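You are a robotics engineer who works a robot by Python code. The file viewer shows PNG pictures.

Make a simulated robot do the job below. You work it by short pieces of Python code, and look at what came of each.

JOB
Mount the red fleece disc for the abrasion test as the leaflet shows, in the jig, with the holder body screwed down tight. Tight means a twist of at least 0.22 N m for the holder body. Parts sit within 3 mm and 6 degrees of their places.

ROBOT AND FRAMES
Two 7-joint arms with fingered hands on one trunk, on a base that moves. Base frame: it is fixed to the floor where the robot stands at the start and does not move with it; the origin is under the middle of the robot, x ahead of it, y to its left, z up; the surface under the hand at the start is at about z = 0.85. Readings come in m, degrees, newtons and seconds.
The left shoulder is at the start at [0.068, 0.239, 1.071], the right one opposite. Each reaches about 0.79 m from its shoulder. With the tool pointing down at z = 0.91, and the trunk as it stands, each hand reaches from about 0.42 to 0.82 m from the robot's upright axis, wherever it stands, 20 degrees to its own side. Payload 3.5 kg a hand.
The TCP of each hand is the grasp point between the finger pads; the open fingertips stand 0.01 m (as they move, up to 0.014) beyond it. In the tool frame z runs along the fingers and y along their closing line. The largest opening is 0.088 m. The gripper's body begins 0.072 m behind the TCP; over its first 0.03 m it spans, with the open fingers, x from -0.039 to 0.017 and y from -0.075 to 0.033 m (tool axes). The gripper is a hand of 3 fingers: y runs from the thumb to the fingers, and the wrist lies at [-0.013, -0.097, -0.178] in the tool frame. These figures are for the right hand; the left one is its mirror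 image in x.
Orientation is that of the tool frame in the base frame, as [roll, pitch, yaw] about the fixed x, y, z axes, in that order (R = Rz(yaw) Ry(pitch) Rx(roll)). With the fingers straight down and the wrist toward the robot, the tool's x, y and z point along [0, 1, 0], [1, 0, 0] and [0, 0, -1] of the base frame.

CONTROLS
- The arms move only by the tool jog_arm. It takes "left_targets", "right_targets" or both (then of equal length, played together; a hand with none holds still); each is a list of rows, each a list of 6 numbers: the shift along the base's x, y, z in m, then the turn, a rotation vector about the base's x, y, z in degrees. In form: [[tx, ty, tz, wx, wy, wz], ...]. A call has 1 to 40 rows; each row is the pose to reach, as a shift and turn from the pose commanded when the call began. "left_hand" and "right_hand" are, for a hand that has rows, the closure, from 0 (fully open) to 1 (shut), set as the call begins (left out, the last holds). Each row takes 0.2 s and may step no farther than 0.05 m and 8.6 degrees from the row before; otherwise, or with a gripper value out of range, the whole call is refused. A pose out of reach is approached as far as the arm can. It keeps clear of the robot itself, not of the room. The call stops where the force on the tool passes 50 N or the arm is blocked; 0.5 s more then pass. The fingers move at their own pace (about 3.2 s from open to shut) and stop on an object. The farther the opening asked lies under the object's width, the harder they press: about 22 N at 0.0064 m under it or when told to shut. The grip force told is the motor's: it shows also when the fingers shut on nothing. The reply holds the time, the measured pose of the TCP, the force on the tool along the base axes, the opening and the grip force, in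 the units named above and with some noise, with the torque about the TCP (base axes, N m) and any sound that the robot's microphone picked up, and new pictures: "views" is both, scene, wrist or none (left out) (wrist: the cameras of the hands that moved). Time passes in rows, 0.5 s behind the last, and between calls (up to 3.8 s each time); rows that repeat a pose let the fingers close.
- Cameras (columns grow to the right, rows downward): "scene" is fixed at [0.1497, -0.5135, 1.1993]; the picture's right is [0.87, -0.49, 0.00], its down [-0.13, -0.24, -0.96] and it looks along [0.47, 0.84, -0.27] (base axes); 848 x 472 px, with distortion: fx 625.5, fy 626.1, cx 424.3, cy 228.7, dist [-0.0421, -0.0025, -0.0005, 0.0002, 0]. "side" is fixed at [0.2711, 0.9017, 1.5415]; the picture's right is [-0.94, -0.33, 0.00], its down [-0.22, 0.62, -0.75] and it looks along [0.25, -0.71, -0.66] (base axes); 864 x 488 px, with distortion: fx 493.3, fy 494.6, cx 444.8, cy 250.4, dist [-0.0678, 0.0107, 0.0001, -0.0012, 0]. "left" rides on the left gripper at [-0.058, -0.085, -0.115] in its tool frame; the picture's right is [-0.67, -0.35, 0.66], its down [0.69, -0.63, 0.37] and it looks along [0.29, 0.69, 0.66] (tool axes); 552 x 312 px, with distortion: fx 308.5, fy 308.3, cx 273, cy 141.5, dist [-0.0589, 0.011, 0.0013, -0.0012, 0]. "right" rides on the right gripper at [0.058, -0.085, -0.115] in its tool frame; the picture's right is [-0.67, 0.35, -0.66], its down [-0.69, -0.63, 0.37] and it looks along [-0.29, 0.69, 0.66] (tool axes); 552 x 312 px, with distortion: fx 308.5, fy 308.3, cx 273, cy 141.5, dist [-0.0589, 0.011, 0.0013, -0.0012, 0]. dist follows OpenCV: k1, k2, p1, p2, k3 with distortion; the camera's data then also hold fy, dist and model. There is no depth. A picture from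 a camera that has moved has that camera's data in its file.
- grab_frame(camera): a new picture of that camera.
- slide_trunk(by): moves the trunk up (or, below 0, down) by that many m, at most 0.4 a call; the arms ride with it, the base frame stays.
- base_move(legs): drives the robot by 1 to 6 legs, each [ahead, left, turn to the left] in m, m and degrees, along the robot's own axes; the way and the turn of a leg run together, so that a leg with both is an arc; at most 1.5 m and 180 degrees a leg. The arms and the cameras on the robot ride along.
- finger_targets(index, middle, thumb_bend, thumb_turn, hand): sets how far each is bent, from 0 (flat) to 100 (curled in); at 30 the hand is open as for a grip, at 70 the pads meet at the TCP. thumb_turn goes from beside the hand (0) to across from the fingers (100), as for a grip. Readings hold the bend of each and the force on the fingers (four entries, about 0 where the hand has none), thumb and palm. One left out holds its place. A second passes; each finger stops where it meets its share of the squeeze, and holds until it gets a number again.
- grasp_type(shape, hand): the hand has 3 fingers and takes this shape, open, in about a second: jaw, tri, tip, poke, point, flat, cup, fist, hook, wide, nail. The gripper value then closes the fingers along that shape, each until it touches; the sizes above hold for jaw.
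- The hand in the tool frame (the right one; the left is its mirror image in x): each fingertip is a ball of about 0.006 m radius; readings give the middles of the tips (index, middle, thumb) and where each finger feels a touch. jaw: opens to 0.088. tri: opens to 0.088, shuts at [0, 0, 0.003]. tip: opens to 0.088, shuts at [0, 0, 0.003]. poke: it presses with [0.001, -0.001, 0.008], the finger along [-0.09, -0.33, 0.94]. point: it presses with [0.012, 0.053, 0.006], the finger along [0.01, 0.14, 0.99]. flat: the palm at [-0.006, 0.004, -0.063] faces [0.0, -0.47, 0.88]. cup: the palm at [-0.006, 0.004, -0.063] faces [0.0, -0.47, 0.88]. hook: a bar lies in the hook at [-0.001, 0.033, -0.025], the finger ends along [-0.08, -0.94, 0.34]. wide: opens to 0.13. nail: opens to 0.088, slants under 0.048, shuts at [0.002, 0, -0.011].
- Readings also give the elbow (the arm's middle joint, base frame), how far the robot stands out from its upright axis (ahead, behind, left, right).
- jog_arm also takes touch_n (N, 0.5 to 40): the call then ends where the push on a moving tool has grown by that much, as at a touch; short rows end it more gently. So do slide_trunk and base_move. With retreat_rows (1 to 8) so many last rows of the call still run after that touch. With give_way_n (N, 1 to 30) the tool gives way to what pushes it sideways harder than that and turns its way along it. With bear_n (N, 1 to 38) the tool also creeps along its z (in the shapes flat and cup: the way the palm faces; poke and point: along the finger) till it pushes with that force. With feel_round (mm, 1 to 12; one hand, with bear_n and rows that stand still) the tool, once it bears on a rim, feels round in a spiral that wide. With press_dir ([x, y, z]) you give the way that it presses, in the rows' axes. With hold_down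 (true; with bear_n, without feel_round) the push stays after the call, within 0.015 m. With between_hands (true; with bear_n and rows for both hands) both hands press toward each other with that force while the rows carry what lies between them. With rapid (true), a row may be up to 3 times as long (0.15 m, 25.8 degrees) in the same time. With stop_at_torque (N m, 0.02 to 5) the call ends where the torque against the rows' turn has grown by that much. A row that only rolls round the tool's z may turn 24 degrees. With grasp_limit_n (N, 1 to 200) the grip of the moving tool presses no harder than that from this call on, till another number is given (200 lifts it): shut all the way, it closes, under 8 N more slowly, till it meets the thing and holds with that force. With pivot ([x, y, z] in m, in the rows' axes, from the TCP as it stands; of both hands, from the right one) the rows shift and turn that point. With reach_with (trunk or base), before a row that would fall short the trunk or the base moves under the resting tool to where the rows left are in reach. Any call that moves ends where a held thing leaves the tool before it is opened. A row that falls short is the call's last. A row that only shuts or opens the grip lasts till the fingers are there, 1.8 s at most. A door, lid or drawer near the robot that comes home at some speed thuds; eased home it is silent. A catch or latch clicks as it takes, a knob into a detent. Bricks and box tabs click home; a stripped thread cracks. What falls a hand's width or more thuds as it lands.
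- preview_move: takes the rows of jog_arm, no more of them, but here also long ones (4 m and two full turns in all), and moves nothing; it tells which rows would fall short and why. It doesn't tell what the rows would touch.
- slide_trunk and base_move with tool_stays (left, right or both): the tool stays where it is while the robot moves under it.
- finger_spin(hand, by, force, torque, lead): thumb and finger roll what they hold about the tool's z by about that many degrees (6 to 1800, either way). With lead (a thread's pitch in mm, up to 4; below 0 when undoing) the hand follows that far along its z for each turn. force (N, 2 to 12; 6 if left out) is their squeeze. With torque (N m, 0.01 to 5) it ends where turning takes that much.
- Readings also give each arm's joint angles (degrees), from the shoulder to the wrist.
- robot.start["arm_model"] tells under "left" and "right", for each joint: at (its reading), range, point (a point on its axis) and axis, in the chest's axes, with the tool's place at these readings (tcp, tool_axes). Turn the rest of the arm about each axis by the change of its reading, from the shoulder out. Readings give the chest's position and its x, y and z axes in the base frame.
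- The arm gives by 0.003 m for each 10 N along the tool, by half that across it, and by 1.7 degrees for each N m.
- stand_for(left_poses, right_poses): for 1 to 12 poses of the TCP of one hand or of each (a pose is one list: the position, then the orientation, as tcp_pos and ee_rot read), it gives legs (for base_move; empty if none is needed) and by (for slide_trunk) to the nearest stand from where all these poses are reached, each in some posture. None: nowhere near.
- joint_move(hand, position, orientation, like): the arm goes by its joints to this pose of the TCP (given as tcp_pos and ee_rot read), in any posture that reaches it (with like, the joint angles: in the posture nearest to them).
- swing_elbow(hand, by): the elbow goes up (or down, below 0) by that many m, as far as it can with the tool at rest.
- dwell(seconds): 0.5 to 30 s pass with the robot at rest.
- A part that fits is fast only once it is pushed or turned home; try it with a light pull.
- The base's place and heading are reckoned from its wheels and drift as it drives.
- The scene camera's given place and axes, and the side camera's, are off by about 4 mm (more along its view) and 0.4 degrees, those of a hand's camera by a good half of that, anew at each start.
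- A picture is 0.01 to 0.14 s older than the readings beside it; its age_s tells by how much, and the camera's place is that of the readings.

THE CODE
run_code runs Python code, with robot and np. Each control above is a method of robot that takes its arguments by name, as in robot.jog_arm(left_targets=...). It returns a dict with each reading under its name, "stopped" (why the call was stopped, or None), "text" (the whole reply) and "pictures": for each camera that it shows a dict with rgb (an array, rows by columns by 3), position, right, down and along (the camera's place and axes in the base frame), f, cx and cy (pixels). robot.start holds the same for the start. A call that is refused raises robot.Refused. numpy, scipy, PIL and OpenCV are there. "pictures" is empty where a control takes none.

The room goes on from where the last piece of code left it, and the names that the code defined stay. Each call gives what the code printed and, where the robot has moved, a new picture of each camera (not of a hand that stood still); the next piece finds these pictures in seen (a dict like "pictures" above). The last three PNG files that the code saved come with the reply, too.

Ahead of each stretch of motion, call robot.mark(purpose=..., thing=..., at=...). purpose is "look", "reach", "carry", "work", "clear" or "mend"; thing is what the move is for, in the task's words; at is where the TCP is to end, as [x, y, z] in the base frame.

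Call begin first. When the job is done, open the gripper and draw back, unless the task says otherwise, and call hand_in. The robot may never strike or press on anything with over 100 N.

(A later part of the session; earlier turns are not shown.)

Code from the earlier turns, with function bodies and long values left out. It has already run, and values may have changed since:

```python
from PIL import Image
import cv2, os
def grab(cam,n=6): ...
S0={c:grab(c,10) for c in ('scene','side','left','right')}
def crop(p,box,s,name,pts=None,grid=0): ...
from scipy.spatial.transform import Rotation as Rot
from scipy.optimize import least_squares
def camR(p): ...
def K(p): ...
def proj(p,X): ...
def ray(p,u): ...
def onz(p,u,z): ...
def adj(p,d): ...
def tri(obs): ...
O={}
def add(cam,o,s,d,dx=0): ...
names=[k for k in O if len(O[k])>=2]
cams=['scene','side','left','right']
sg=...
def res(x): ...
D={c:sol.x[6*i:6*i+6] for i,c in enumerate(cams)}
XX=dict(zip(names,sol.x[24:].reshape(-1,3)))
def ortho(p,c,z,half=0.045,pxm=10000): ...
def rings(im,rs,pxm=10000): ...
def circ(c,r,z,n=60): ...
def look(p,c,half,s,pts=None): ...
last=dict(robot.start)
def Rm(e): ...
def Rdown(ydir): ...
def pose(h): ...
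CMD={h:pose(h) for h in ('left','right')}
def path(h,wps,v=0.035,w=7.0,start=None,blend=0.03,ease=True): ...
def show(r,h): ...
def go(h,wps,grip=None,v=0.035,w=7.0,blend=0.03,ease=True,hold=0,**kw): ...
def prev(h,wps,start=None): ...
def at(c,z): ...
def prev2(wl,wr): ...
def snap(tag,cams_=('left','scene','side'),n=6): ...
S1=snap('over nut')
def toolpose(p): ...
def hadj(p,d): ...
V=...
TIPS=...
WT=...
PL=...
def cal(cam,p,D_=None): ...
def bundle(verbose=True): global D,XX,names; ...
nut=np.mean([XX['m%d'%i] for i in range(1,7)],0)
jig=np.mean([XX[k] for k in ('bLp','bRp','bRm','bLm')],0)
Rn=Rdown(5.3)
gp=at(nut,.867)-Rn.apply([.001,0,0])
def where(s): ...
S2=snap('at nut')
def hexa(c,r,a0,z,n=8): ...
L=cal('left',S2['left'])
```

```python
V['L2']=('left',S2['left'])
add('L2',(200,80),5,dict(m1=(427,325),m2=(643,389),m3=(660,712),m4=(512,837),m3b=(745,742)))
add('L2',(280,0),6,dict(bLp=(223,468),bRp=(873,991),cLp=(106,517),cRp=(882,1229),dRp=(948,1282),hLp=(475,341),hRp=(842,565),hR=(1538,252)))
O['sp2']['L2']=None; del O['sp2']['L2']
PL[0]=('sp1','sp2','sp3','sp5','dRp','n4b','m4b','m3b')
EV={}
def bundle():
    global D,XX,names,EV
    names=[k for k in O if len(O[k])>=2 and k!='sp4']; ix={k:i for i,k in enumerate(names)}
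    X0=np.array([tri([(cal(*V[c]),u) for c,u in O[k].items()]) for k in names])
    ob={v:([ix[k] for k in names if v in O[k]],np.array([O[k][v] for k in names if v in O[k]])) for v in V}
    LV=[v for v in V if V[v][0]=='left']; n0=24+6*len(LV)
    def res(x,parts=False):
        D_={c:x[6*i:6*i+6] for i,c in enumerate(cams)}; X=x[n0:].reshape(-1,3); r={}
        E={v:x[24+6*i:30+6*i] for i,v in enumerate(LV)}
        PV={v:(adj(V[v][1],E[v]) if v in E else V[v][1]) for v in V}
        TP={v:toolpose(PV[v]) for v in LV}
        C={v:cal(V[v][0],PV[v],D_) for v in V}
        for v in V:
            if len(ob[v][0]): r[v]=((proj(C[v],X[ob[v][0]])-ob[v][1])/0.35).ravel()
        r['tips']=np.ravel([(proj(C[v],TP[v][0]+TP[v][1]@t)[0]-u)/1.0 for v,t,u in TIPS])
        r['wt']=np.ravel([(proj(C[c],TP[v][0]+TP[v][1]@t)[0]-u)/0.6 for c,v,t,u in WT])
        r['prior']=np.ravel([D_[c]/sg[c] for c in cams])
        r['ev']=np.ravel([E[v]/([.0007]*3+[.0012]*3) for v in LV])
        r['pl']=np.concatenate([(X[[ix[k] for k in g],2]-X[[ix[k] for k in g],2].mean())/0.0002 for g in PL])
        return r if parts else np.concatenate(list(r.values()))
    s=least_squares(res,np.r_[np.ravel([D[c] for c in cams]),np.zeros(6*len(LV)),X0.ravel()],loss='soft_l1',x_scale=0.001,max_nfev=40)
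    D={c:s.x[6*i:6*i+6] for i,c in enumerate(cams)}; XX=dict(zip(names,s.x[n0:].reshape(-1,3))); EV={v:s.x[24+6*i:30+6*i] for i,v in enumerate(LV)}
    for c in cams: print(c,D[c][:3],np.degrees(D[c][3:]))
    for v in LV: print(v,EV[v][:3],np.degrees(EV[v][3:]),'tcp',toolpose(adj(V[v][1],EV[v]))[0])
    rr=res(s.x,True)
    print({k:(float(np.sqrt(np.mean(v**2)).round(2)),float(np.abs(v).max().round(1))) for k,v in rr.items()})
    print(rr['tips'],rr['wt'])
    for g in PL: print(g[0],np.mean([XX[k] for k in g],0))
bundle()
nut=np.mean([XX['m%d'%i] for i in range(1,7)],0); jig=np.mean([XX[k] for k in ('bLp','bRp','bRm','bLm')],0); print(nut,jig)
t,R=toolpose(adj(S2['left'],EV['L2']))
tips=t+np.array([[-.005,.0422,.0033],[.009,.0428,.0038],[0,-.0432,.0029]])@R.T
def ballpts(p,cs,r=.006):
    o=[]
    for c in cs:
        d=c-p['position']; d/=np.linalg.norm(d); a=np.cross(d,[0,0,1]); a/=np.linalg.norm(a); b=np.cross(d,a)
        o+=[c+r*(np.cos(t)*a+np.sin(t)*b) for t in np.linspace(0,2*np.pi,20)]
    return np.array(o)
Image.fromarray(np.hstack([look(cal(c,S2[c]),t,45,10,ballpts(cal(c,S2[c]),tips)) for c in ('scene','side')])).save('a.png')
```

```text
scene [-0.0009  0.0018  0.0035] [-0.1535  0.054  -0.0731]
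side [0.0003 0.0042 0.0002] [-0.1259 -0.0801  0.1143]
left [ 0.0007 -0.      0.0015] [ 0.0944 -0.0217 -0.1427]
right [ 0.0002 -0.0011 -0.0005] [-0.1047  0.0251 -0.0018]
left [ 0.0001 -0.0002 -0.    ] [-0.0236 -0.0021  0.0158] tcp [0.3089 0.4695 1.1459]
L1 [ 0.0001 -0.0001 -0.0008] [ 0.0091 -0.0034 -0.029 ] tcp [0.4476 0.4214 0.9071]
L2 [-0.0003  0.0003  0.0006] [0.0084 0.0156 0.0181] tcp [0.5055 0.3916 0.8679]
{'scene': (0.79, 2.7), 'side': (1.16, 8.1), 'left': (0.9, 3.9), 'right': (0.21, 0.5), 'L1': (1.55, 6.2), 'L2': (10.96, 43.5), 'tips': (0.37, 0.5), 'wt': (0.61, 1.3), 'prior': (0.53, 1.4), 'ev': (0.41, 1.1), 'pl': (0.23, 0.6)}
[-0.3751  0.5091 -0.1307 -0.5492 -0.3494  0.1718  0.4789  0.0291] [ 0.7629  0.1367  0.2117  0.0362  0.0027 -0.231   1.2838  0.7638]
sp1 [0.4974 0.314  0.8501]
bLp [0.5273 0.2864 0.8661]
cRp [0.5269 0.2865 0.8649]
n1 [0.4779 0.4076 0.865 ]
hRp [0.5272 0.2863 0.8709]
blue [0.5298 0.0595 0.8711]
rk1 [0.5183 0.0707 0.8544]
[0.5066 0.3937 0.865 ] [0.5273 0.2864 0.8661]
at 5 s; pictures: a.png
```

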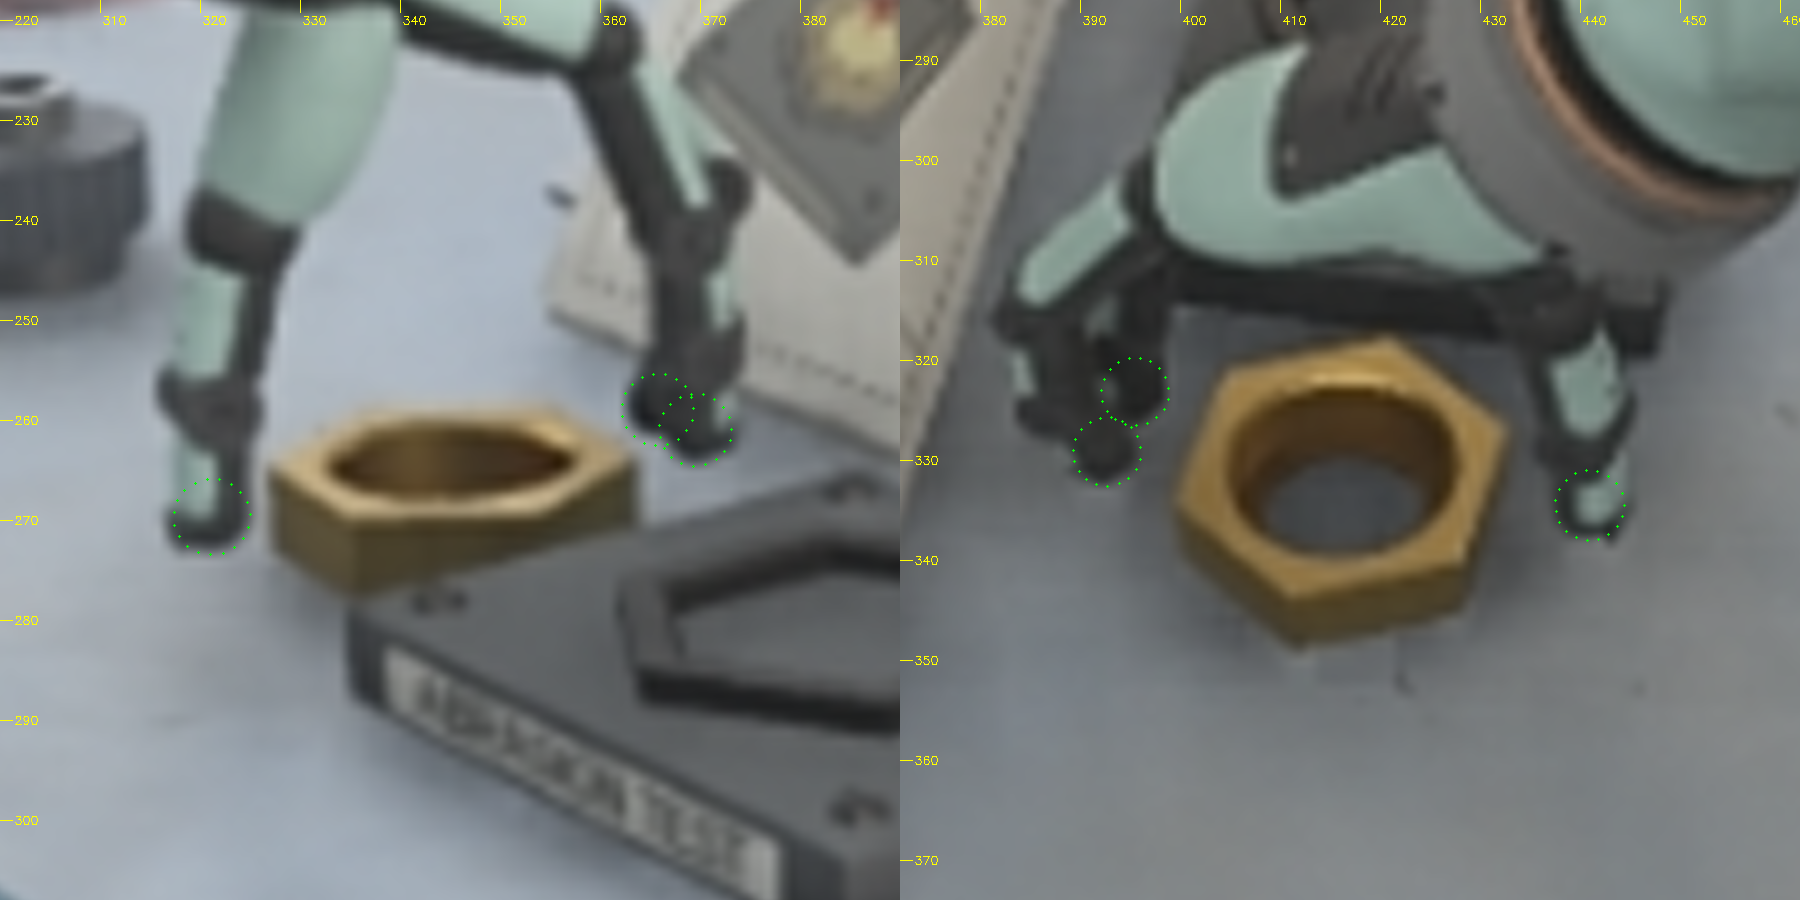

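```python
def resid(th=1.0):
    for k in names:
        for v,u in O[k].items():
            p=cal(V[v][0],adj(V[v][1],EV[v]) if v in EV else V[v][1]); e=proj(p,XX[k])[0]-u
            if np.abs(e).max()>th: print(k,v,e,XX[k])
resid()
```

```text
hL left [-0.0905  1.3718] [0.5648 0.2944 0.8709]
m2 side [-2.8418 -1.5526] [0.5093 0.3638 0.865 ]
m4 L1 [ 2.1563 -2.1189] [0.4794 0.4046 0.8649]
m4 L2 [-15.2212  12.2677] [0.4794 0.4046 0.8649]
at 5 s; pictures: none, as the robot has not moved
```

```python
del O['m4']['L2']; O['m2']['side']=(420.6,317.5)
bundle(); resid()
nut=np.mean([XX['m%d'%i] for i in range(1,7)],0); jig=np.mean([XX[k] for k in ('bLp','bRp','bRm','bLm')],0); print(nut,jig)
t,R=toolpose(adj(S2['left'],EV['L2']))
want=at(nut,nut[2]-.0032+.004)-Rn.apply([.001,0,0]); dlt=want-t; print(dlt)
assert np.linalg.norm(dlt)<.004
r=go('left',[(CMD['left'][0]+dlt,Rn)],grip=1.0,ease=False,hold=5,grasp_limit_n=12)
S3=snap('nut gripped'); where(S3)
```

```text
scene [-0.0007  0.0017  0.0036] [-0.1364  0.071  -0.0643]
side [ 0.0002  0.004  -0.0002] [-0.1401 -0.0878  0.1182]
left [ 0.0008 -0.      0.0016] [ 0.0768 -0.0459 -0.1333]
right [ 0.0002 -0.001  -0.0004] [-0.1058  0.0284  0.0016]
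left [ 0.0001 -0.0002 -0.    ] [-0.0192  0.0036  0.0187] tcp [0.3089 0.4696 1.1459]
L1 [ 0.0001 -0.0002 -0.0005] [ 0.0087  0.0064 -0.0269] tcp [0.4475 0.4214 0.9073]
L2 [-0.0002  0.0003  0.0005] [ 0.0026 -0.0026  0.0118] tcp [0.5056 0.3916 0.8678]
{'scene': (0.78, 2.9), 'side': (0.53, 1.3), 'left': (0.9, 4.0), 'right': (0.21, 0.5), 'L1': (0.48, 1.1), 'L2': (0.43, 1.2), 'tips': (0.37, 0.5), 'wt': (0.59, 1.2), 'prior': (0.53, 1.3), 'ev': (0.31, 0.7), 'pl': (0.21, 0.5)}
[-0.3868  0.5384 -0.1527 -0.5155 -0.361   0.2029  0.4565  0.0647] [ 0.8008  0.2029  0.2618  0.091  -0.0037 -0.3294  1.217   0.6718]
sp1 [0.4974 0.314  0.8503]
bLp [0.5272 0.2864 0.8663]
cRp [0.5269 0.2864 0.865 ]
n1 [0.4778 0.4077 0.8653]
hRp [0.5271 0.2864 0.8711]
blue [0.5297 0.0596 0.8713]
rk1 [0.5182 0.0708 0.8545]
cLp scene [1.0127 0.0442] [0.5629 0.3588 0.8651]
hL left [-0.0892  1.4099] [0.5647 0.2945 0.8712]
[0.5064 0.3939 0.8653] [0.5272 0.2864 0.8663]
[ 0.0008  0.0013 -0.0017]
t 6.7 stopped None
   tcp_pos [0.5062, 0.3928, 0.8666]
   ee_rot [180.0, 0.0, 95.2]
   wrist_force [-0.6, 0.6, 0.2]
   wrist_torque [0.0, -0.01, -0.02]
   width 0.0468
   finger_force 11.7
   bend [49.0, 49.0, 49.0, 100.0]
   finger forces [5.3, 3.6, 0.1, 0.0, 9.2, 0.0]
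   fingertips [[-0.0056, 0.029, 0.0027], [0.0091, 0.0283, 0.0035], [-0.0005, -0.0314, 0.0024]]
   joint angles [-41.9, 121.2, 36.7, 113.0, 77.6, -40.2, 73.1]
   elbow [0.1747, 0.501, 1.1817]
   ["left joints allow a turn about the tool's z of: [10.0, -90.0]", 'chest position: [0.0436, 0.0003, 1.0714]']
cam in tool [-0.0573 -0.0843 -0.115 ] [[-0.6694, -0.3517, 0.6544], [0.6869, -0.6286, 0.3647], [0.2831, 0.6937, 0.6623]]
true [0.5069 0.3933 0.8665] [-179.9484   -0.0185   95.0054] err mm [-0.2 -1.1  1.2]
at 7 s; pictures: scene, left, side
```

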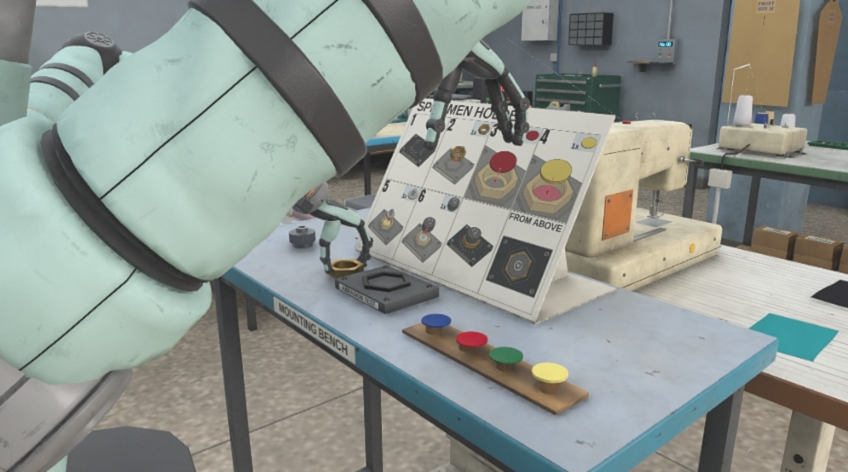

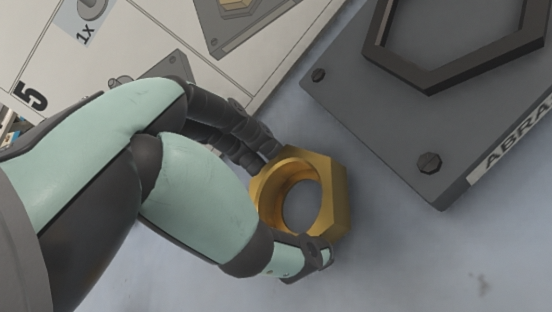

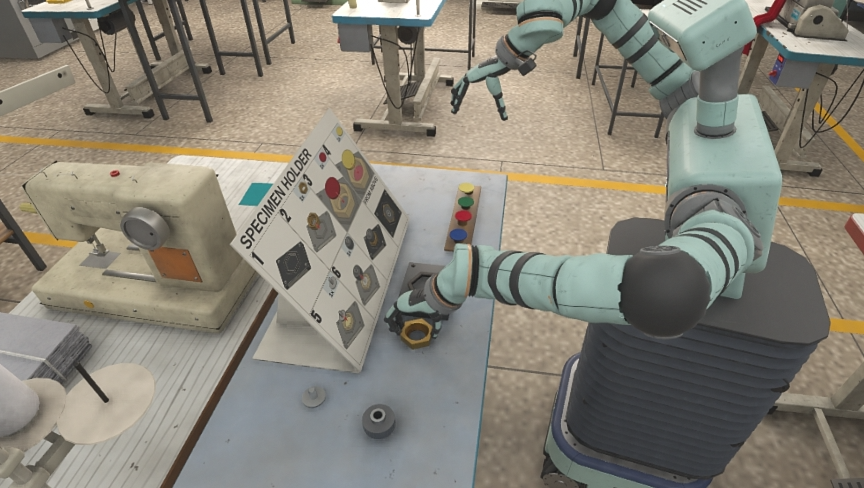

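```python
t,R=toolpose(S3['left']); tips=t+np.array(last['left_fingertips'])@R.T
Image.fromarray(np.hstack([look(cal(c,S3[c]),t,35,12) for c in ('scene','side')])).save('a.png')
L=cal('left',S3['left'])
crop(L,(200,100,400,300),6,'b.png',proj(L,np.vstack([hexa(nut,.03,35.3,.8653),hexa(nut,.03,35.3,.8503),ballpts(L,tips)])),grid=10)
```

```text
at 7 s; pictures: a.png, b.png
```

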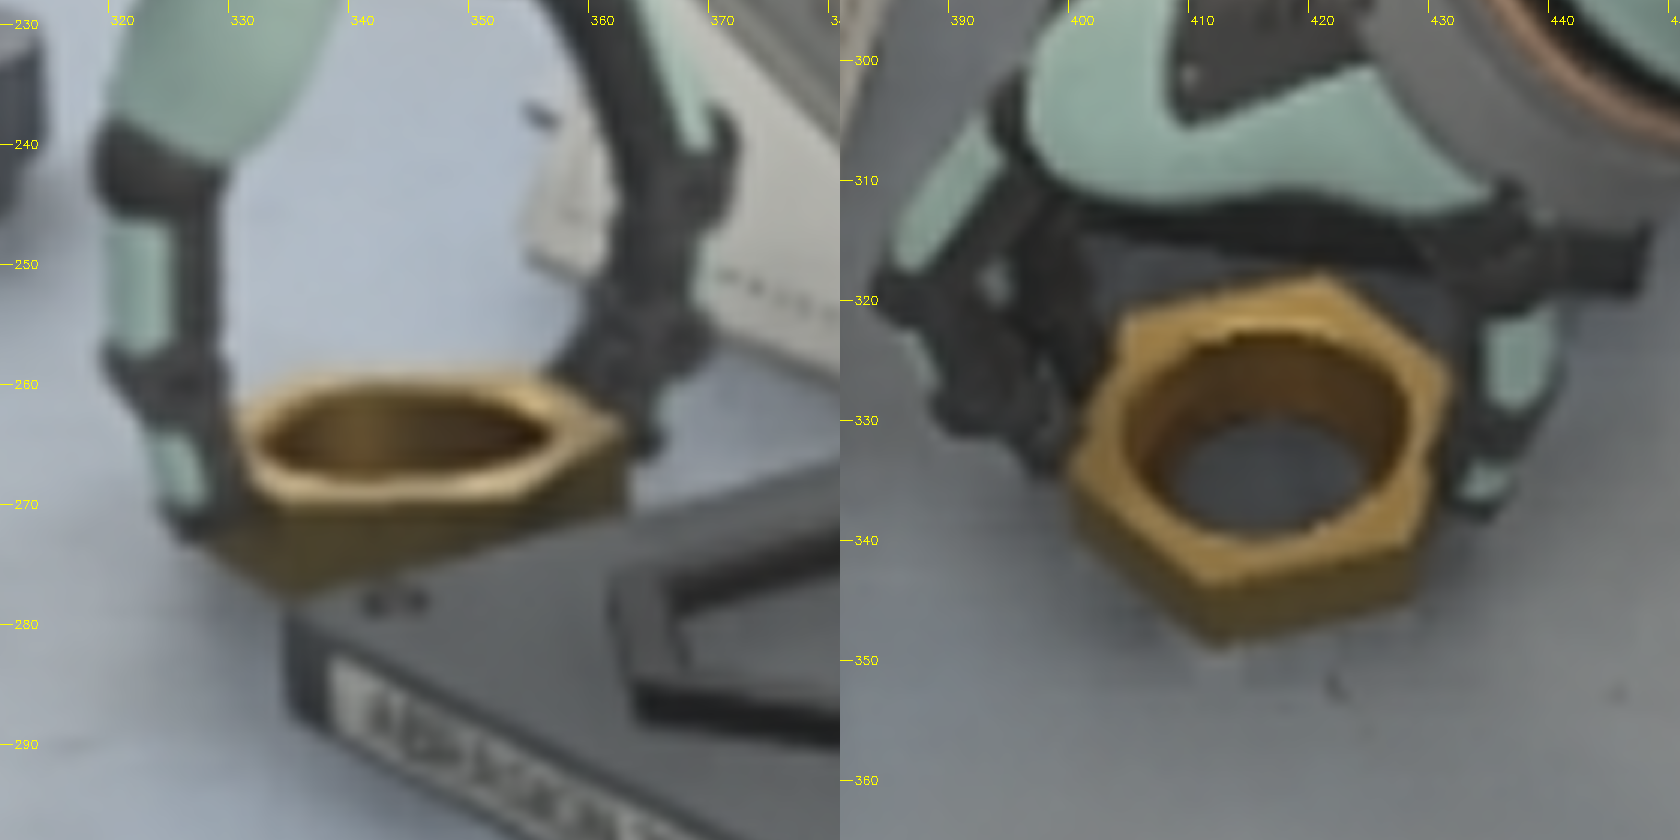

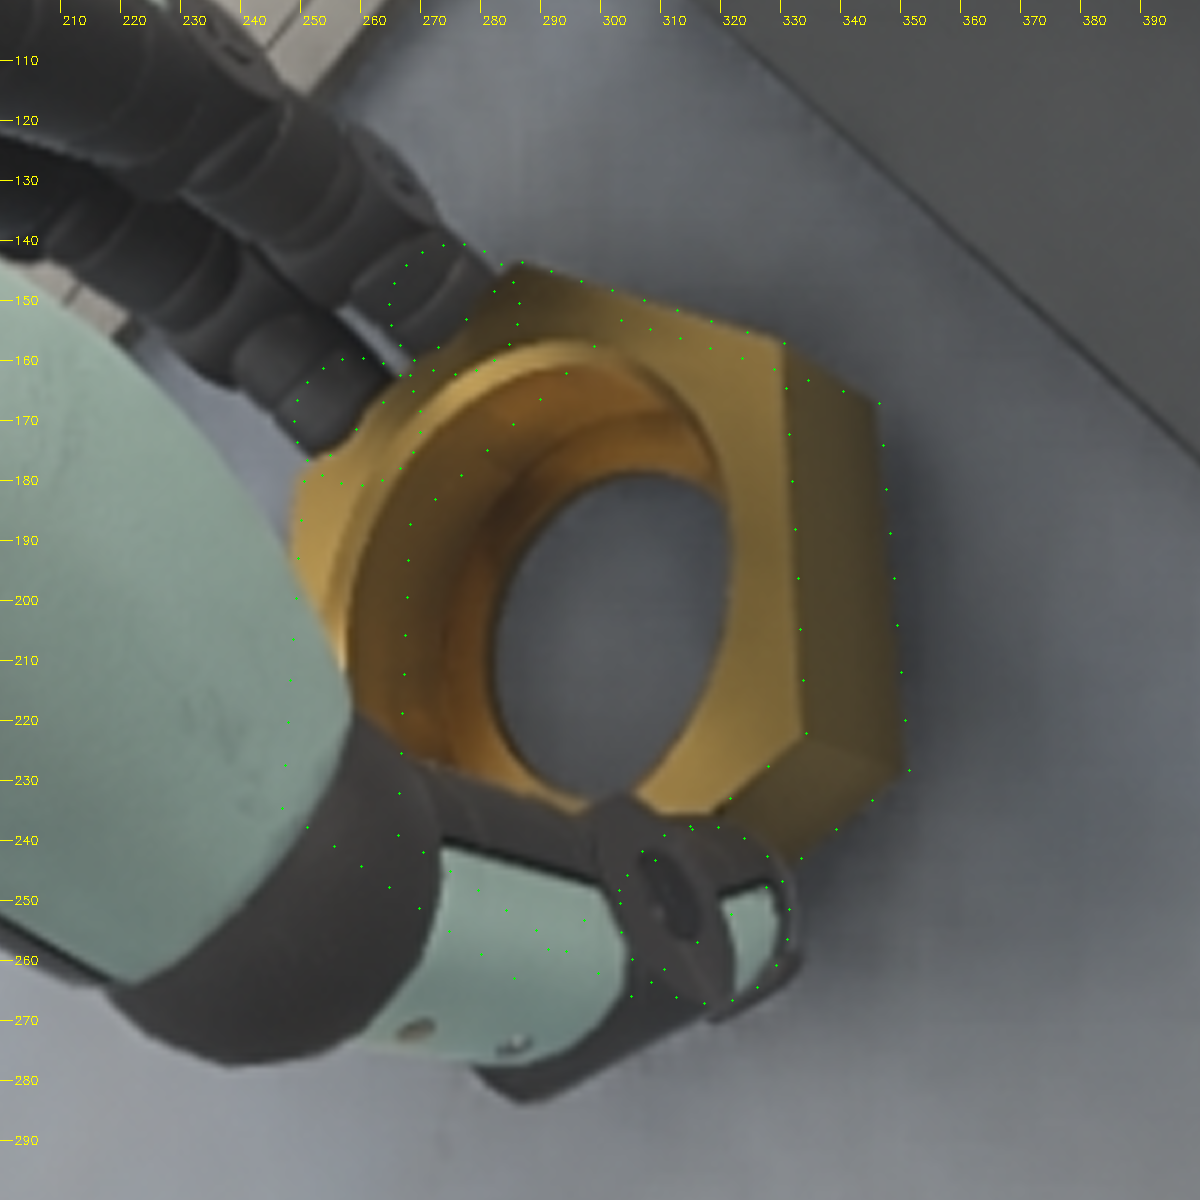

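```python
e1=(XX['bLp']-XX['bRp']+XX['bLm']-XX['bRm'])[:2]; e2=(XX['bLp']-XX['bLm']+XX['bRp']-XX['bRm'])[:2]
ja=np.mean([np.degrees(np.arctan2(e1[1],e1[0])),np.degrees(np.arctan2(e2[1],e2[0]))-90]); print(ja,np.linalg.norm(e1)/2,np.linalg.norm(e2)/2)
nt=R.T@(nut-t); print(nt)
Rj=Rdown(5.3+(ja-35.3))
tgt=at(jig,.8905)-Rj.apply([nt[0],nt[1],0])+[0,.001,0]
robot.mark(purpose='carry',thing='holder nut',at=at(jig,.882).tolist())
p0=CMD['left'][0]
r=go('left',[(p0+[0,0,.042],Rn),(at(tgt,.907),Rj),(tgt,Rj)],v=.018,w=5,blend=.02)
S4=snap('nut over jig'); where(S4)
L=cal('left',S4['left'])
crop(L,(200,40,500,312),5,'b.png',proj(L,np.vstack([hexa(jig,.0393,ja,.8711),hexa(jig,.0393,ja,.865),[XX[k] for k in PL[1]+PL[2]]])),grid=10)
```

```text
10.932595169619711 0.07823721137384991 0.10788790110130782
[ 0.0006 -0.0005  0.0012]
t 9.2 stopped None
   tcp_pos [0.5261, 0.2856, 0.893]
   ee_rot [179.8, 0.2, 70.9]
   wrist_force [0.5, 0.1, -2.3]
   wrist_torque [0.0, -0.01, -0.03]
   width 0.046
   finger_force 12.0
   bend [49.0, 49.0, 49.0, 100.0]
   finger forces [6.8, 4.4, 0.0, 0.0, 11.2, 0.1]
   fingertips [[-0.0056, 0.029, 0.0027], [0.0091, 0.0283, 0.0035], [0.0005, -0.0318, 0.0034]]
   joint angles [-42.6, 132.4, 43.4, 111.8, 93.5, -31.1, 47.0]
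   elbow [0.2212, 0.466, 1.2056]
   ["left joints allow a turn about the tool's z of: [0.0, -70.0]", 'chest position: [0.0448, 0.0012, 1.0713]']
cam in tool [-0.0583 -0.0851 -0.1148] [[-0.6678, -0.3499, 0.6569], [0.687, -0.6294, 0.3632], [0.2863, 0.6939, 0.6607]]
true [0.5261 0.2856 0.893 ] [179.7913  -0.0013  70.8011] err mm [-1.3 -1.1  2.5]
at 9 s; pictures: scene, left, side, b.png
```

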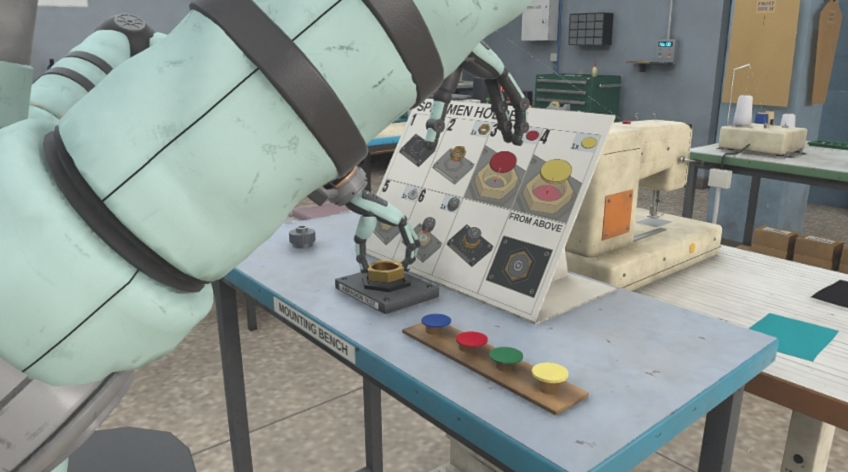

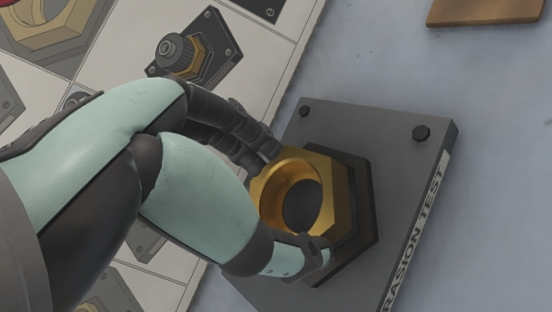

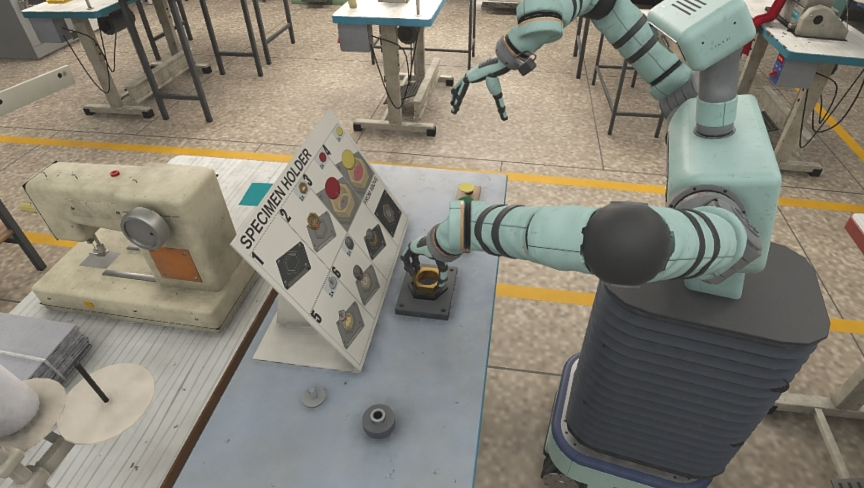

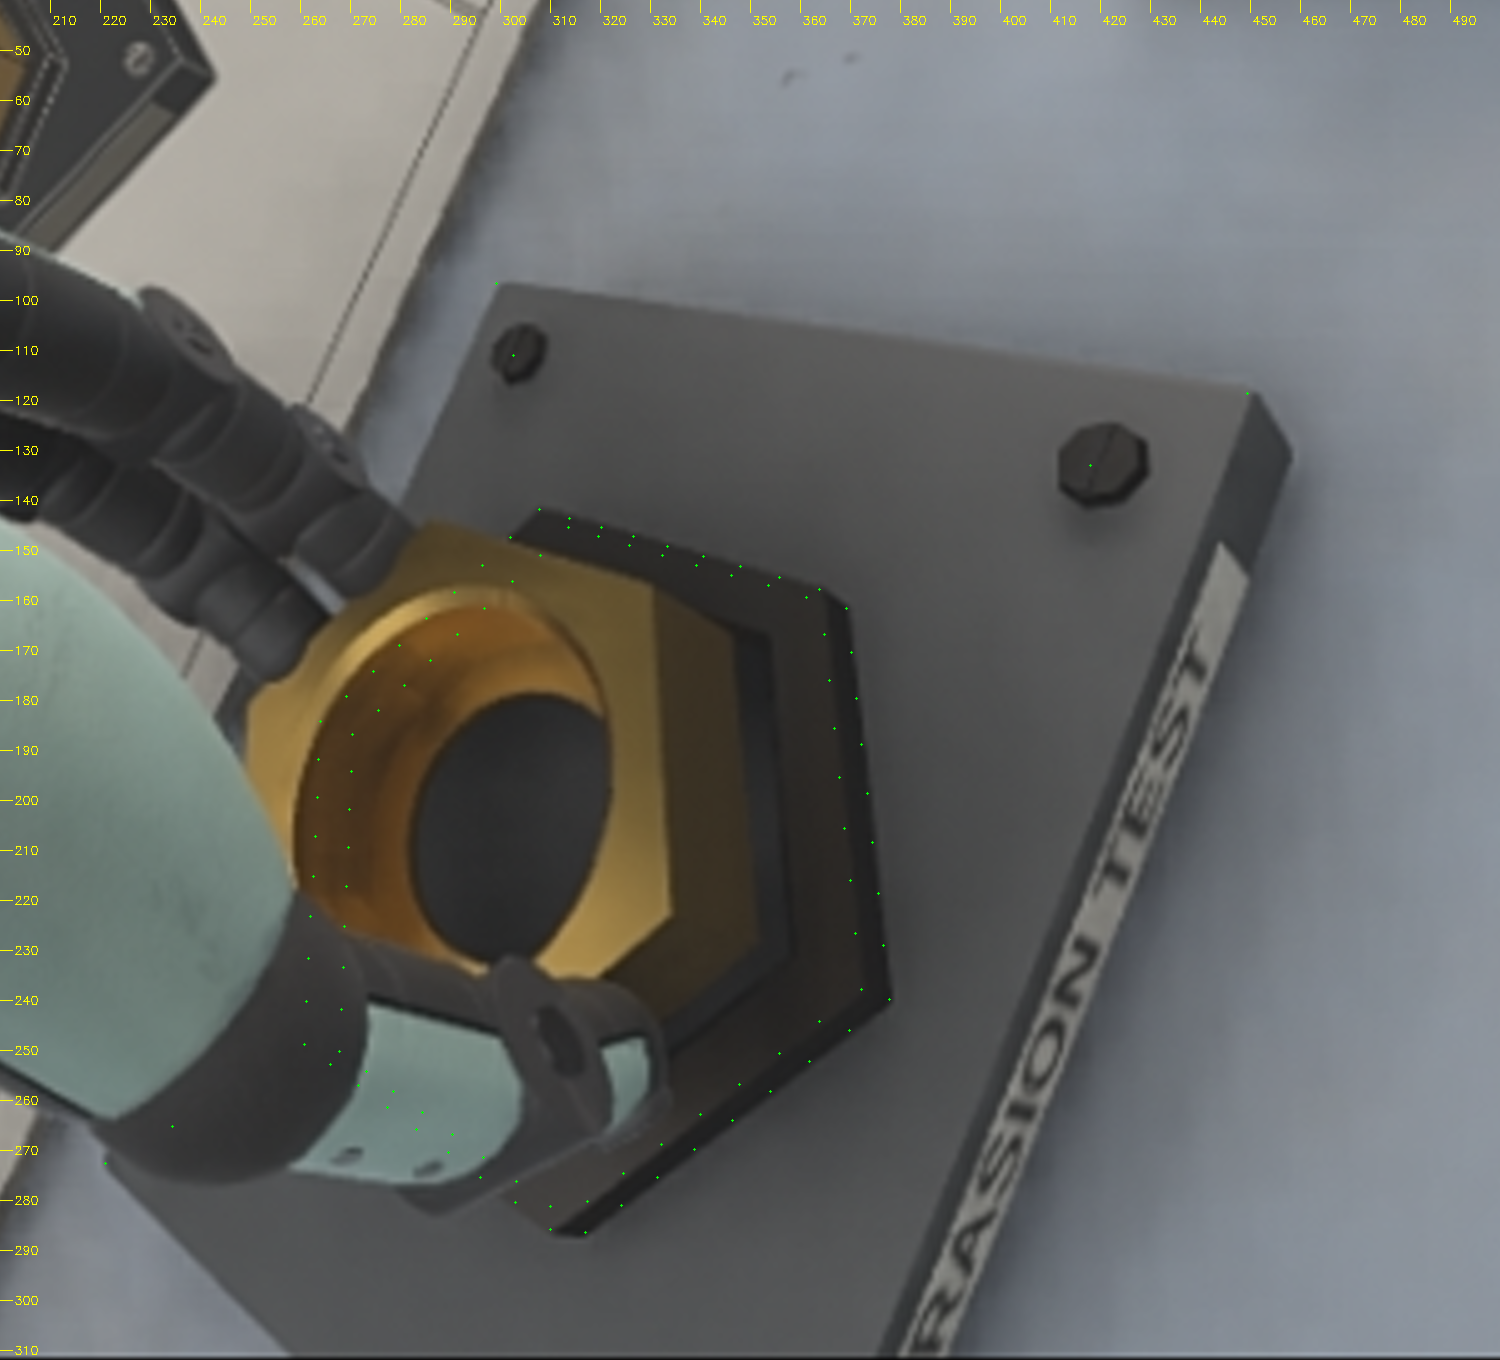

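```python
from scipy.ndimage import map_coordinates
def seg(a,b,n=12,m=.08):
    a=np.array(a,float); b=np.array(b,float); t=np.linspace(m,1-m,n)[:,None]
    return np.c_[a+(b-a)*t,np.tile((b-a)/np.linalg.norm(b-a),(n,1))]
def arc(c,r,z,a0=0,a1=360,n=60):
    a=np.radians(np.linspace(a0,a1,n,endpoint=False)); return np.c_[c[0]+r*np.cos(a),c[1]+r*np.sin(a),np.full(n,z),-np.sin(a),np.cos(a),0*a]
def find_edges(p,M,w,th,img=None):
    u=proj(p,M[:,:3]); tg=proj(p,M[:,:3]+1e-4*M[:,3:6])-u; tg/=np.linalg.norm(tg,axis=1)[:,None]; nr=np.c_[-tg[:,1],tg[:,0]]
    s=np.arange(-w-.5,w+.51,.25); im=p['rgb'].astype(float) if img is None else img
    if im.ndim==3: im=im@np.array([.299,.587,.114])
    pr=0
    for o in (-1,0,1):
        q=u[:,None]+s[None,:,None]*nr[:,None]+o*tg[:,None]*.7
        pr=pr+map_coordinates(im,[q[...,1],q[...,0]],order=3,mode='nearest')/3
    g=np.abs(pr[:,4:]-pr[:,:-4]); ss=s[2:-2]; i=g.argmax(1); ok=(i>0)&(i<len(ss)-1)&(g.max(1)>th)
    H,W=im.shape; ok&=(u[:,0]>3)&(u[:,0]<W-4)&(u[:,1]>3)&(u[:,1]<H-4)
    i=np.clip(i,1,len(ss)-2); k=np.arange(len(i)); a,b,c=g[k,i-1],g[k,i],g[k,i+1]
    d=ss[i]+.25*.5*(a-c)/np.minimum(a-2*b+c,-1e-9)
    return u+nr*np.where(ok,d,0)[:,None],nr,ok
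def efit(fn,x0,sig,ws=(3,2,1.5),th=3,excl=None):
    """fn(x)-> list of (camera, edges)"""
    x0=np.array(x0,float); x=x0.copy(); sig=np.array(sig,float)
    for w in ws:
        E=[list(find_edges(p,M,w,th)) for p,M in fn(x)]
        if excl is not None:
            for e,(p,M) in zip(E,fn(x)):
                if p['rgb'].shape[1]==552: e[2]=e[2]&np.array([cv2.pointPolygonTest(np.array(excl,np.float32),(float(a),float(b)),True)<-1.5 for a,b in e[0]])
        def rs(y):
            xx=x0+y*sig
            return np.concatenate([(((proj(p,M[:,:3])-e[0])*e[1]).sum(1))[e[2]]/.35 for (p,M),e in zip(fn(xx),E)])
        for it in range(3):
            wt=1/np.sqrt(1+(rs((x-x0)/sig)/(w if it==0 else 1.2))**2)
            s=least_squares(lambda y:np.r_[rs(y)*wt*.6,y],(x-x0)/sig); x=x0+s.x*sig
    r=rs(s.x); sd=np.sqrt(np.diag(np.linalg.inv(s.jac.T@s.jac)))*sig
    print('n',len(r),'inl',(np.abs(r)<1.5).sum(),'med px',np.round(np.median(np.abs(r))*.35,2),'sd',sd)
    return x,E
def vis_prism(p,vs,z0,z1,n=12,top=True):
    """edges of a convex prism (ccw vertices) that can be seen"""
    o=[]
    for i in range(len(vs)):
        a,b=vs[i],vs[(i+1)%len(vs)]
        if top: o.append(seg([*a,z1],[*b,z1],n))
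        nr=np.array([b[1]-a[1],a[0]-b[0]]); nr/=np.linalg.norm(nr)
        if nr@(p['position'][:2]-a)>0.02: o.append(seg([*a,z0],[*b,z0],n))
    return np.vstack(o)
def hexv(c,r,a0): return [np.array([c[0]+r*np.cos(np.radians(a0+60*i)),c[1]+r*np.sin(np.radians(a0+60*i))]) for i in range(6)]
def rectv(c,hx,hy,a0):
    R=Rot.from_euler('z',a0,degrees=True); return [c[:2]+R.apply([sx*hx,sy*hy,0])[:2] for sx,sy in ((1,1),(-1,1),(-1,-1),(1,-1))]
JG=dict(hx=.049,hy=.064,ro=.0393,zt=.865,zw=.871,z0=.850)
def jig_edges(p,J=None,c=None,a=None):
    J=J or JG; c=jig if c is None else c; a=ja if a is None else a
    return np.vstack([vis_prism(p,rectv(c,J['hx'],J['hy'],a),J['z0'],J['zt'],25),vis_prism(p,hexv(c,J['ro'],a),J['zt'],J['zw'],12)])
HAND=[(0,60),(190,75),(240,98),(285,143),(250,180),(260,220),(300,232),(328,236),(335,262),(285,286),(220,275),(100,312),(0,312)]
Ls=[cal('left',s['left']) for s in (S1,S2,S3,S4)]; Fs=[cal(c,S0[c]) for c in ('scene','side','left')]
def fn(x):
    J=dict(JG,hx=x[0],hy=x[1],ro=x[2],zw=x[3],z0=x[4])
    return [(adj(p,x[5+6*i:11+6*i]),jig_edges(p,J)) for i,p in enumerate(Ls)]+[(p,jig_edges(p,J)) for p in Fs]
x,E=efit(fn,[.049,.064,.0393,.871,.850]+[0]*24,[.0005]*5+([.0007]*3+[.002]*3)*4,excl=HAND+[])
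print(x[:5]); print(x[5:].reshape(4,6)*1000)
xj=x
```

```text
n 1206 inl 1023 med px 0.18 sd [0.0001 0.0001 0.     0.0001 0.0001 0.0003 0.0003 0.0004 0.0017 0.0016 0.0013 0.0002 0.0002 0.0002 0.0018 0.0015 0.0012 0.0002 0.0002 0.0003 0.0018 0.0015
 0.0012 0.0002 0.0003 0.0003 0.0014 0.0015 0.0012]
[0.0496 0.0648 0.0392 0.8712 0.85  ]
[[-0.3417  0.0864 -0.1604 -0.161   0.4749 -0.3299]
 [-0.1105  0.1312 -0.1312  0.6432 -1.6139  0.8382]
 [-0.1953 -0.2318 -1.5017  0.1739 -1.1957  1.001 ]
 [ 0.6483  0.1114 -0.1245 -1.2886 -0.4464  1.6468]]
at 9 s; pictures: none, as the robot has not moved
```

```python
JG.update(hx=.0497,hy=.0649,ro=.0392,zw=.8712)
def jigcam(s,excl=HAND):
    p=cal('left',s['left'])
    x,E=efit(lambda x:[(adj(p,x),jig_edges(p))],np.zeros(6),[.0008]*3+[.002]*3,excl=excl,ws=(4,2,1.5))
    q=adj(p,x); t,R=toolpose(adj(s['left'],x)); print('cam corr',(x*1000).round(1),'tcp',t); return q,t,R
L3,t3,R3=jigcam(S3); L4,t4,R4=jigcam(S4)
def nut_edges(p,c,a,zt,rc=.0215,ro=.03):
    return np.vstack([vis_prism(p,hexv(c,ro,a),zt-.015,zt,12),arc(c,rc,zt)])
x3,E=efit(lambda x:[(L3,nut_edges(L3,x[:2],x[2],x[3],x[4],x[5]))],[*nut[:2],35.3,.865,.0215,.03],[.001,.001,1,.0002,.0005,.0003],excl=HAND); print(x3)
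nt=R3.T@(at(x3,x3[3])-t3); n4=t4+R4@nt; print(nt,n4)
x4,E=efit(lambda x:[(L4,nut_edges(L4,x[:2],x[2],x[3],x3[4],x3[5]))],[*n4[:2],ja,n4[2]],[.001,.001,1,.0005],excl=HAND); print(x4, 'offset to jig',jig[:2]-x4[:2],ja-x4[2])
print(toolpose(grab('left',1))[0])
```

```text
n 113 inl 94 med px 0.18 sd [0.0002 0.0002 0.0002 0.0018 0.0015 0.0012]
cam corr [-0.3 -0.2 -1.4  0.1 -1.1  1.4] tcp [0.5066 0.3932 0.8652]
n 141 inl 116 med px 0.12 sd [0.0002 0.0003 0.0002 0.0014 0.0015 0.0012]
cam corr [ 0.5  0.1  0.  -1.2 -0.6  1.6] tcp [0.5267 0.2857 0.8931]
n 68 inl 67 med px 0.09 sd [0.0001 0.0001 0.3556 0.0002 0.0001 0.0001]
[ 0.5059  0.3939 35.297   0.865   0.0213  0.0302]
[ 0.0008 -0.0007  0.0002] [0.5263 0.2866 0.8928]
n 75 inl 73 med px 0.12 sd [0.0002 0.0001 0.3356 0.0003]
[ 0.526   0.2866 11.3313  0.8928] offset to jig [ 0.0012 -0.0001] -0.3987379819597443
[0.5261 0.2856 0.893 ]
at 9 s; pictures: none, as the robot has not moved
```

```python
p0=CMD['left'][0]; Rj=Rot.from_euler('z',-.3,degrees=True)*Rj
r=go('left',[(p0+[.0011,0,-.003],Rj),(p0+[.0011,0,-.0135],Rj)],v=.0025,blend=.002,touch_n=3)
S5=snap('nut in'); where(S5)
L5,t5,R5=jigcam(S5); n5=t5+R5@nt
x5,E=efit(lambda x:[(L5,nut_edges(L5,x[:2],x[2],x[3],x3[4],x3[5]))],[*n5[:2],ja,n5[2]],[.001,.001,1,.001],excl=HAND); print(n5,x5)
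```

```text
t 10.9 stopped stopped in row 6 (left hand): the force on the tool changed by as much as was asked; the commanded pose now lies on the row's line, as far along as the tool got
   tcp_pos [0.5282, 0.284, 0.886]
   ee_rot [179.9, 0.2, 70.9]
   wrist_force [-0.3, 0.0, -1.8]
   wrist_torque [0.01, 0.01, 0.02]
   width 0.046
   finger_force 12.7
   bend [49.0, 49.0, 49.0, 100.0]
   finger forces [7.0, 4.4, 0.0, 0.1, 11.3, 0.0]
   fingertips [[-0.0056, 0.029, 0.0027], [0.0091, 0.0283, 0.0035], [0.0005, -0.0318, 0.0034]]
   joint angles [-44.6, 133.1, 43.9, 111.4, 91.1, -29.9, 48.4]
   elbow [0.223, 0.4611, 1.206]
   ["left joints allow a turn about the tool's z of: [0.0, 0.0]", 'chest position: [0.0454, 0.0016, 1.0729]', "stopped in row 6 (left hand): the force on the tool changed by as much as was asked; the commanded pose now lies on the row's line, as far along as the tool got"]
cam in tool [-0.0576 -0.0861 -0.1136] [[-0.668, -0.3491, 0.6572], [0.6868, -0.6293, 0.3638], [0.2866, 0.6944, 0.6601]]
true [0.5275 0.285  0.8848] [179.8407   0.0004  70.8214] err mm [-0.7  1.  -1.2]
n 135 inl 115 med px 0.13 sd [0.0002 0.0002 0.0002 0.0014 0.0015 0.0011]
cam corr [ 0.2  0.1  0.3 -1.5 -0.2  2.1] tcp [0.5277 0.2851 0.8851]
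n 74 inl 60 med px 0.15 sd [0.0003 0.0001 0.386  0.0004]
[0.5273 0.286  0.8848] [ 0.5271  0.2861 10.9429  0.8848]
at 11 s; pictures: scene, left, side
```

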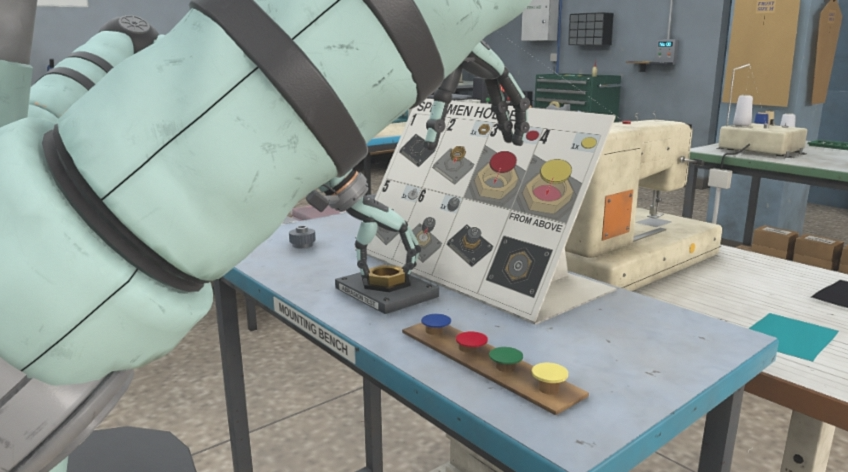

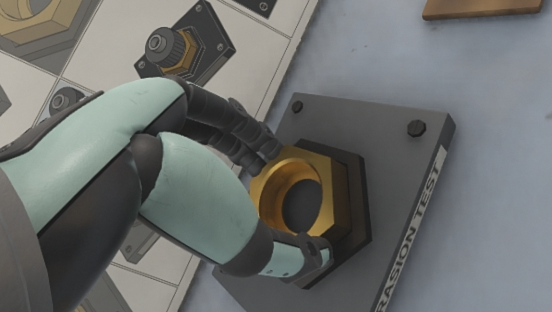

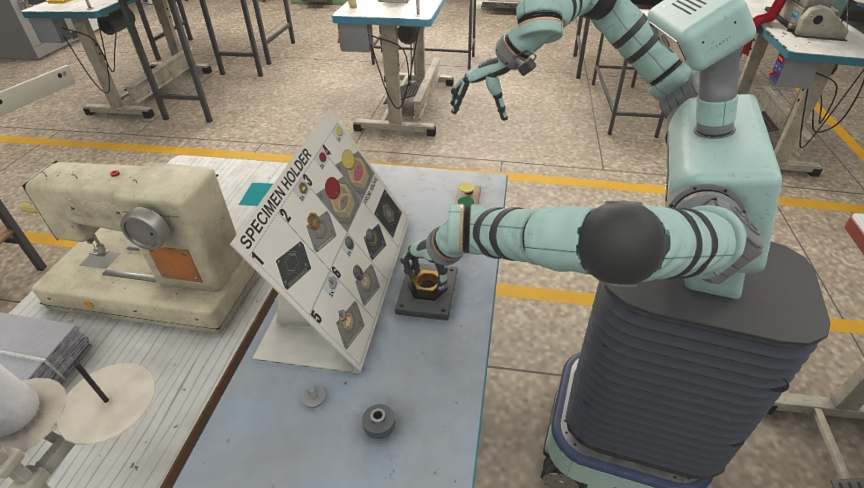

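```python
CMD['left']=(t5.copy(),Rj)
pr=prev('left',[(t5+[0,.0003,-.006],Rj)])
if 'every row' in pr['text']:
    r=go('left',[(t5+[0,.0004,-.006],Rj)],v=.002,touch_n=6)
    S5=snap('nut in'); where(S5)
    L5,t5,R5=jigcam(S5); n5=t5+R5@nt
    x5,E=efit(lambda x:[(L5,nut_edges(L5,x[:2],x[2],x[3],x3[4],x3[5]))],[*n5[:2],ja,n5[2]],[.001,.001,1,.001],excl=HAND); print(n5,x5)
```

```text
every row is in reach
left fingertips at the last pose, as now bent (base frame): [[0.553, 0.27, 0.876], [0.558, 0.284, 0.876], [0.498, 0.295, 0.876]]
t 12.8 stopped stopped in row 6 (left hand): the force on the tool changed by as much as was asked; the commanded pose now lies on the row's line, as far along as the tool got
   tcp_pos [0.5275, 0.2844, 0.8827]
   ee_rot [179.9, 0.1, 70.9]
   wrist_force [0.4, -1.6, 0.2]
   wrist_torque [-0.02, 0.07, 0.01]
   width 0.0458
   finger_force 12.3
   bend [49.0, 49.0, 49.0, 100.0]
   finger forces [7.2, 4.8, 0.1, 0.0, 11.2, 0.0]
   fingertips [[-0.0056, 0.029, 0.0027], [0.0091, 0.0283, 0.0035], [0.0005, -0.0318, 0.0034]]
   joint angles [-44.9, 133.3, 43.7, 111.3, 90.4, -29.4, 48.7]
   elbow [0.2244, 0.4623, 1.2028]
   ["left joints allow a turn about the tool's z of: [0.0, 0.0]", 'chest position: [0.0453, 0.0014, 1.0729]', "stopped in row 6 (left hand): the force on the tool changed by as much as was asked; the commanded pose now lies on the row's line, as far along as the tool got"]
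cam in tool [-0.0578 -0.0862 -0.1139] [[-0.6686, -0.3479, 0.6572], [0.6859, -0.6299, 0.3644], [0.2872, 0.6944, 0.6598]]
true [0.5267 0.2852 0.882 ] [179.8084  -0.0795  70.8885] err mm [-0.8  0.8 -0.7]
n 132 inl 111 med px 0.14 sd [0.0002 0.0002 0.0002 0.0014 0.0015 0.0011]
cam corr [ 1.   0.3  0.3 -1.3 -0.4  1.2] tcp [0.5277 0.2855 0.8822]
n 75 inl 62 med px 0.15 sd [0.0003 0.0001 0.3749 0.0004]
[0.5273 0.2864 0.882 ] [ 0.5275  0.2865 10.912   0.8817]
at 13 s; pictures: scene, side
```

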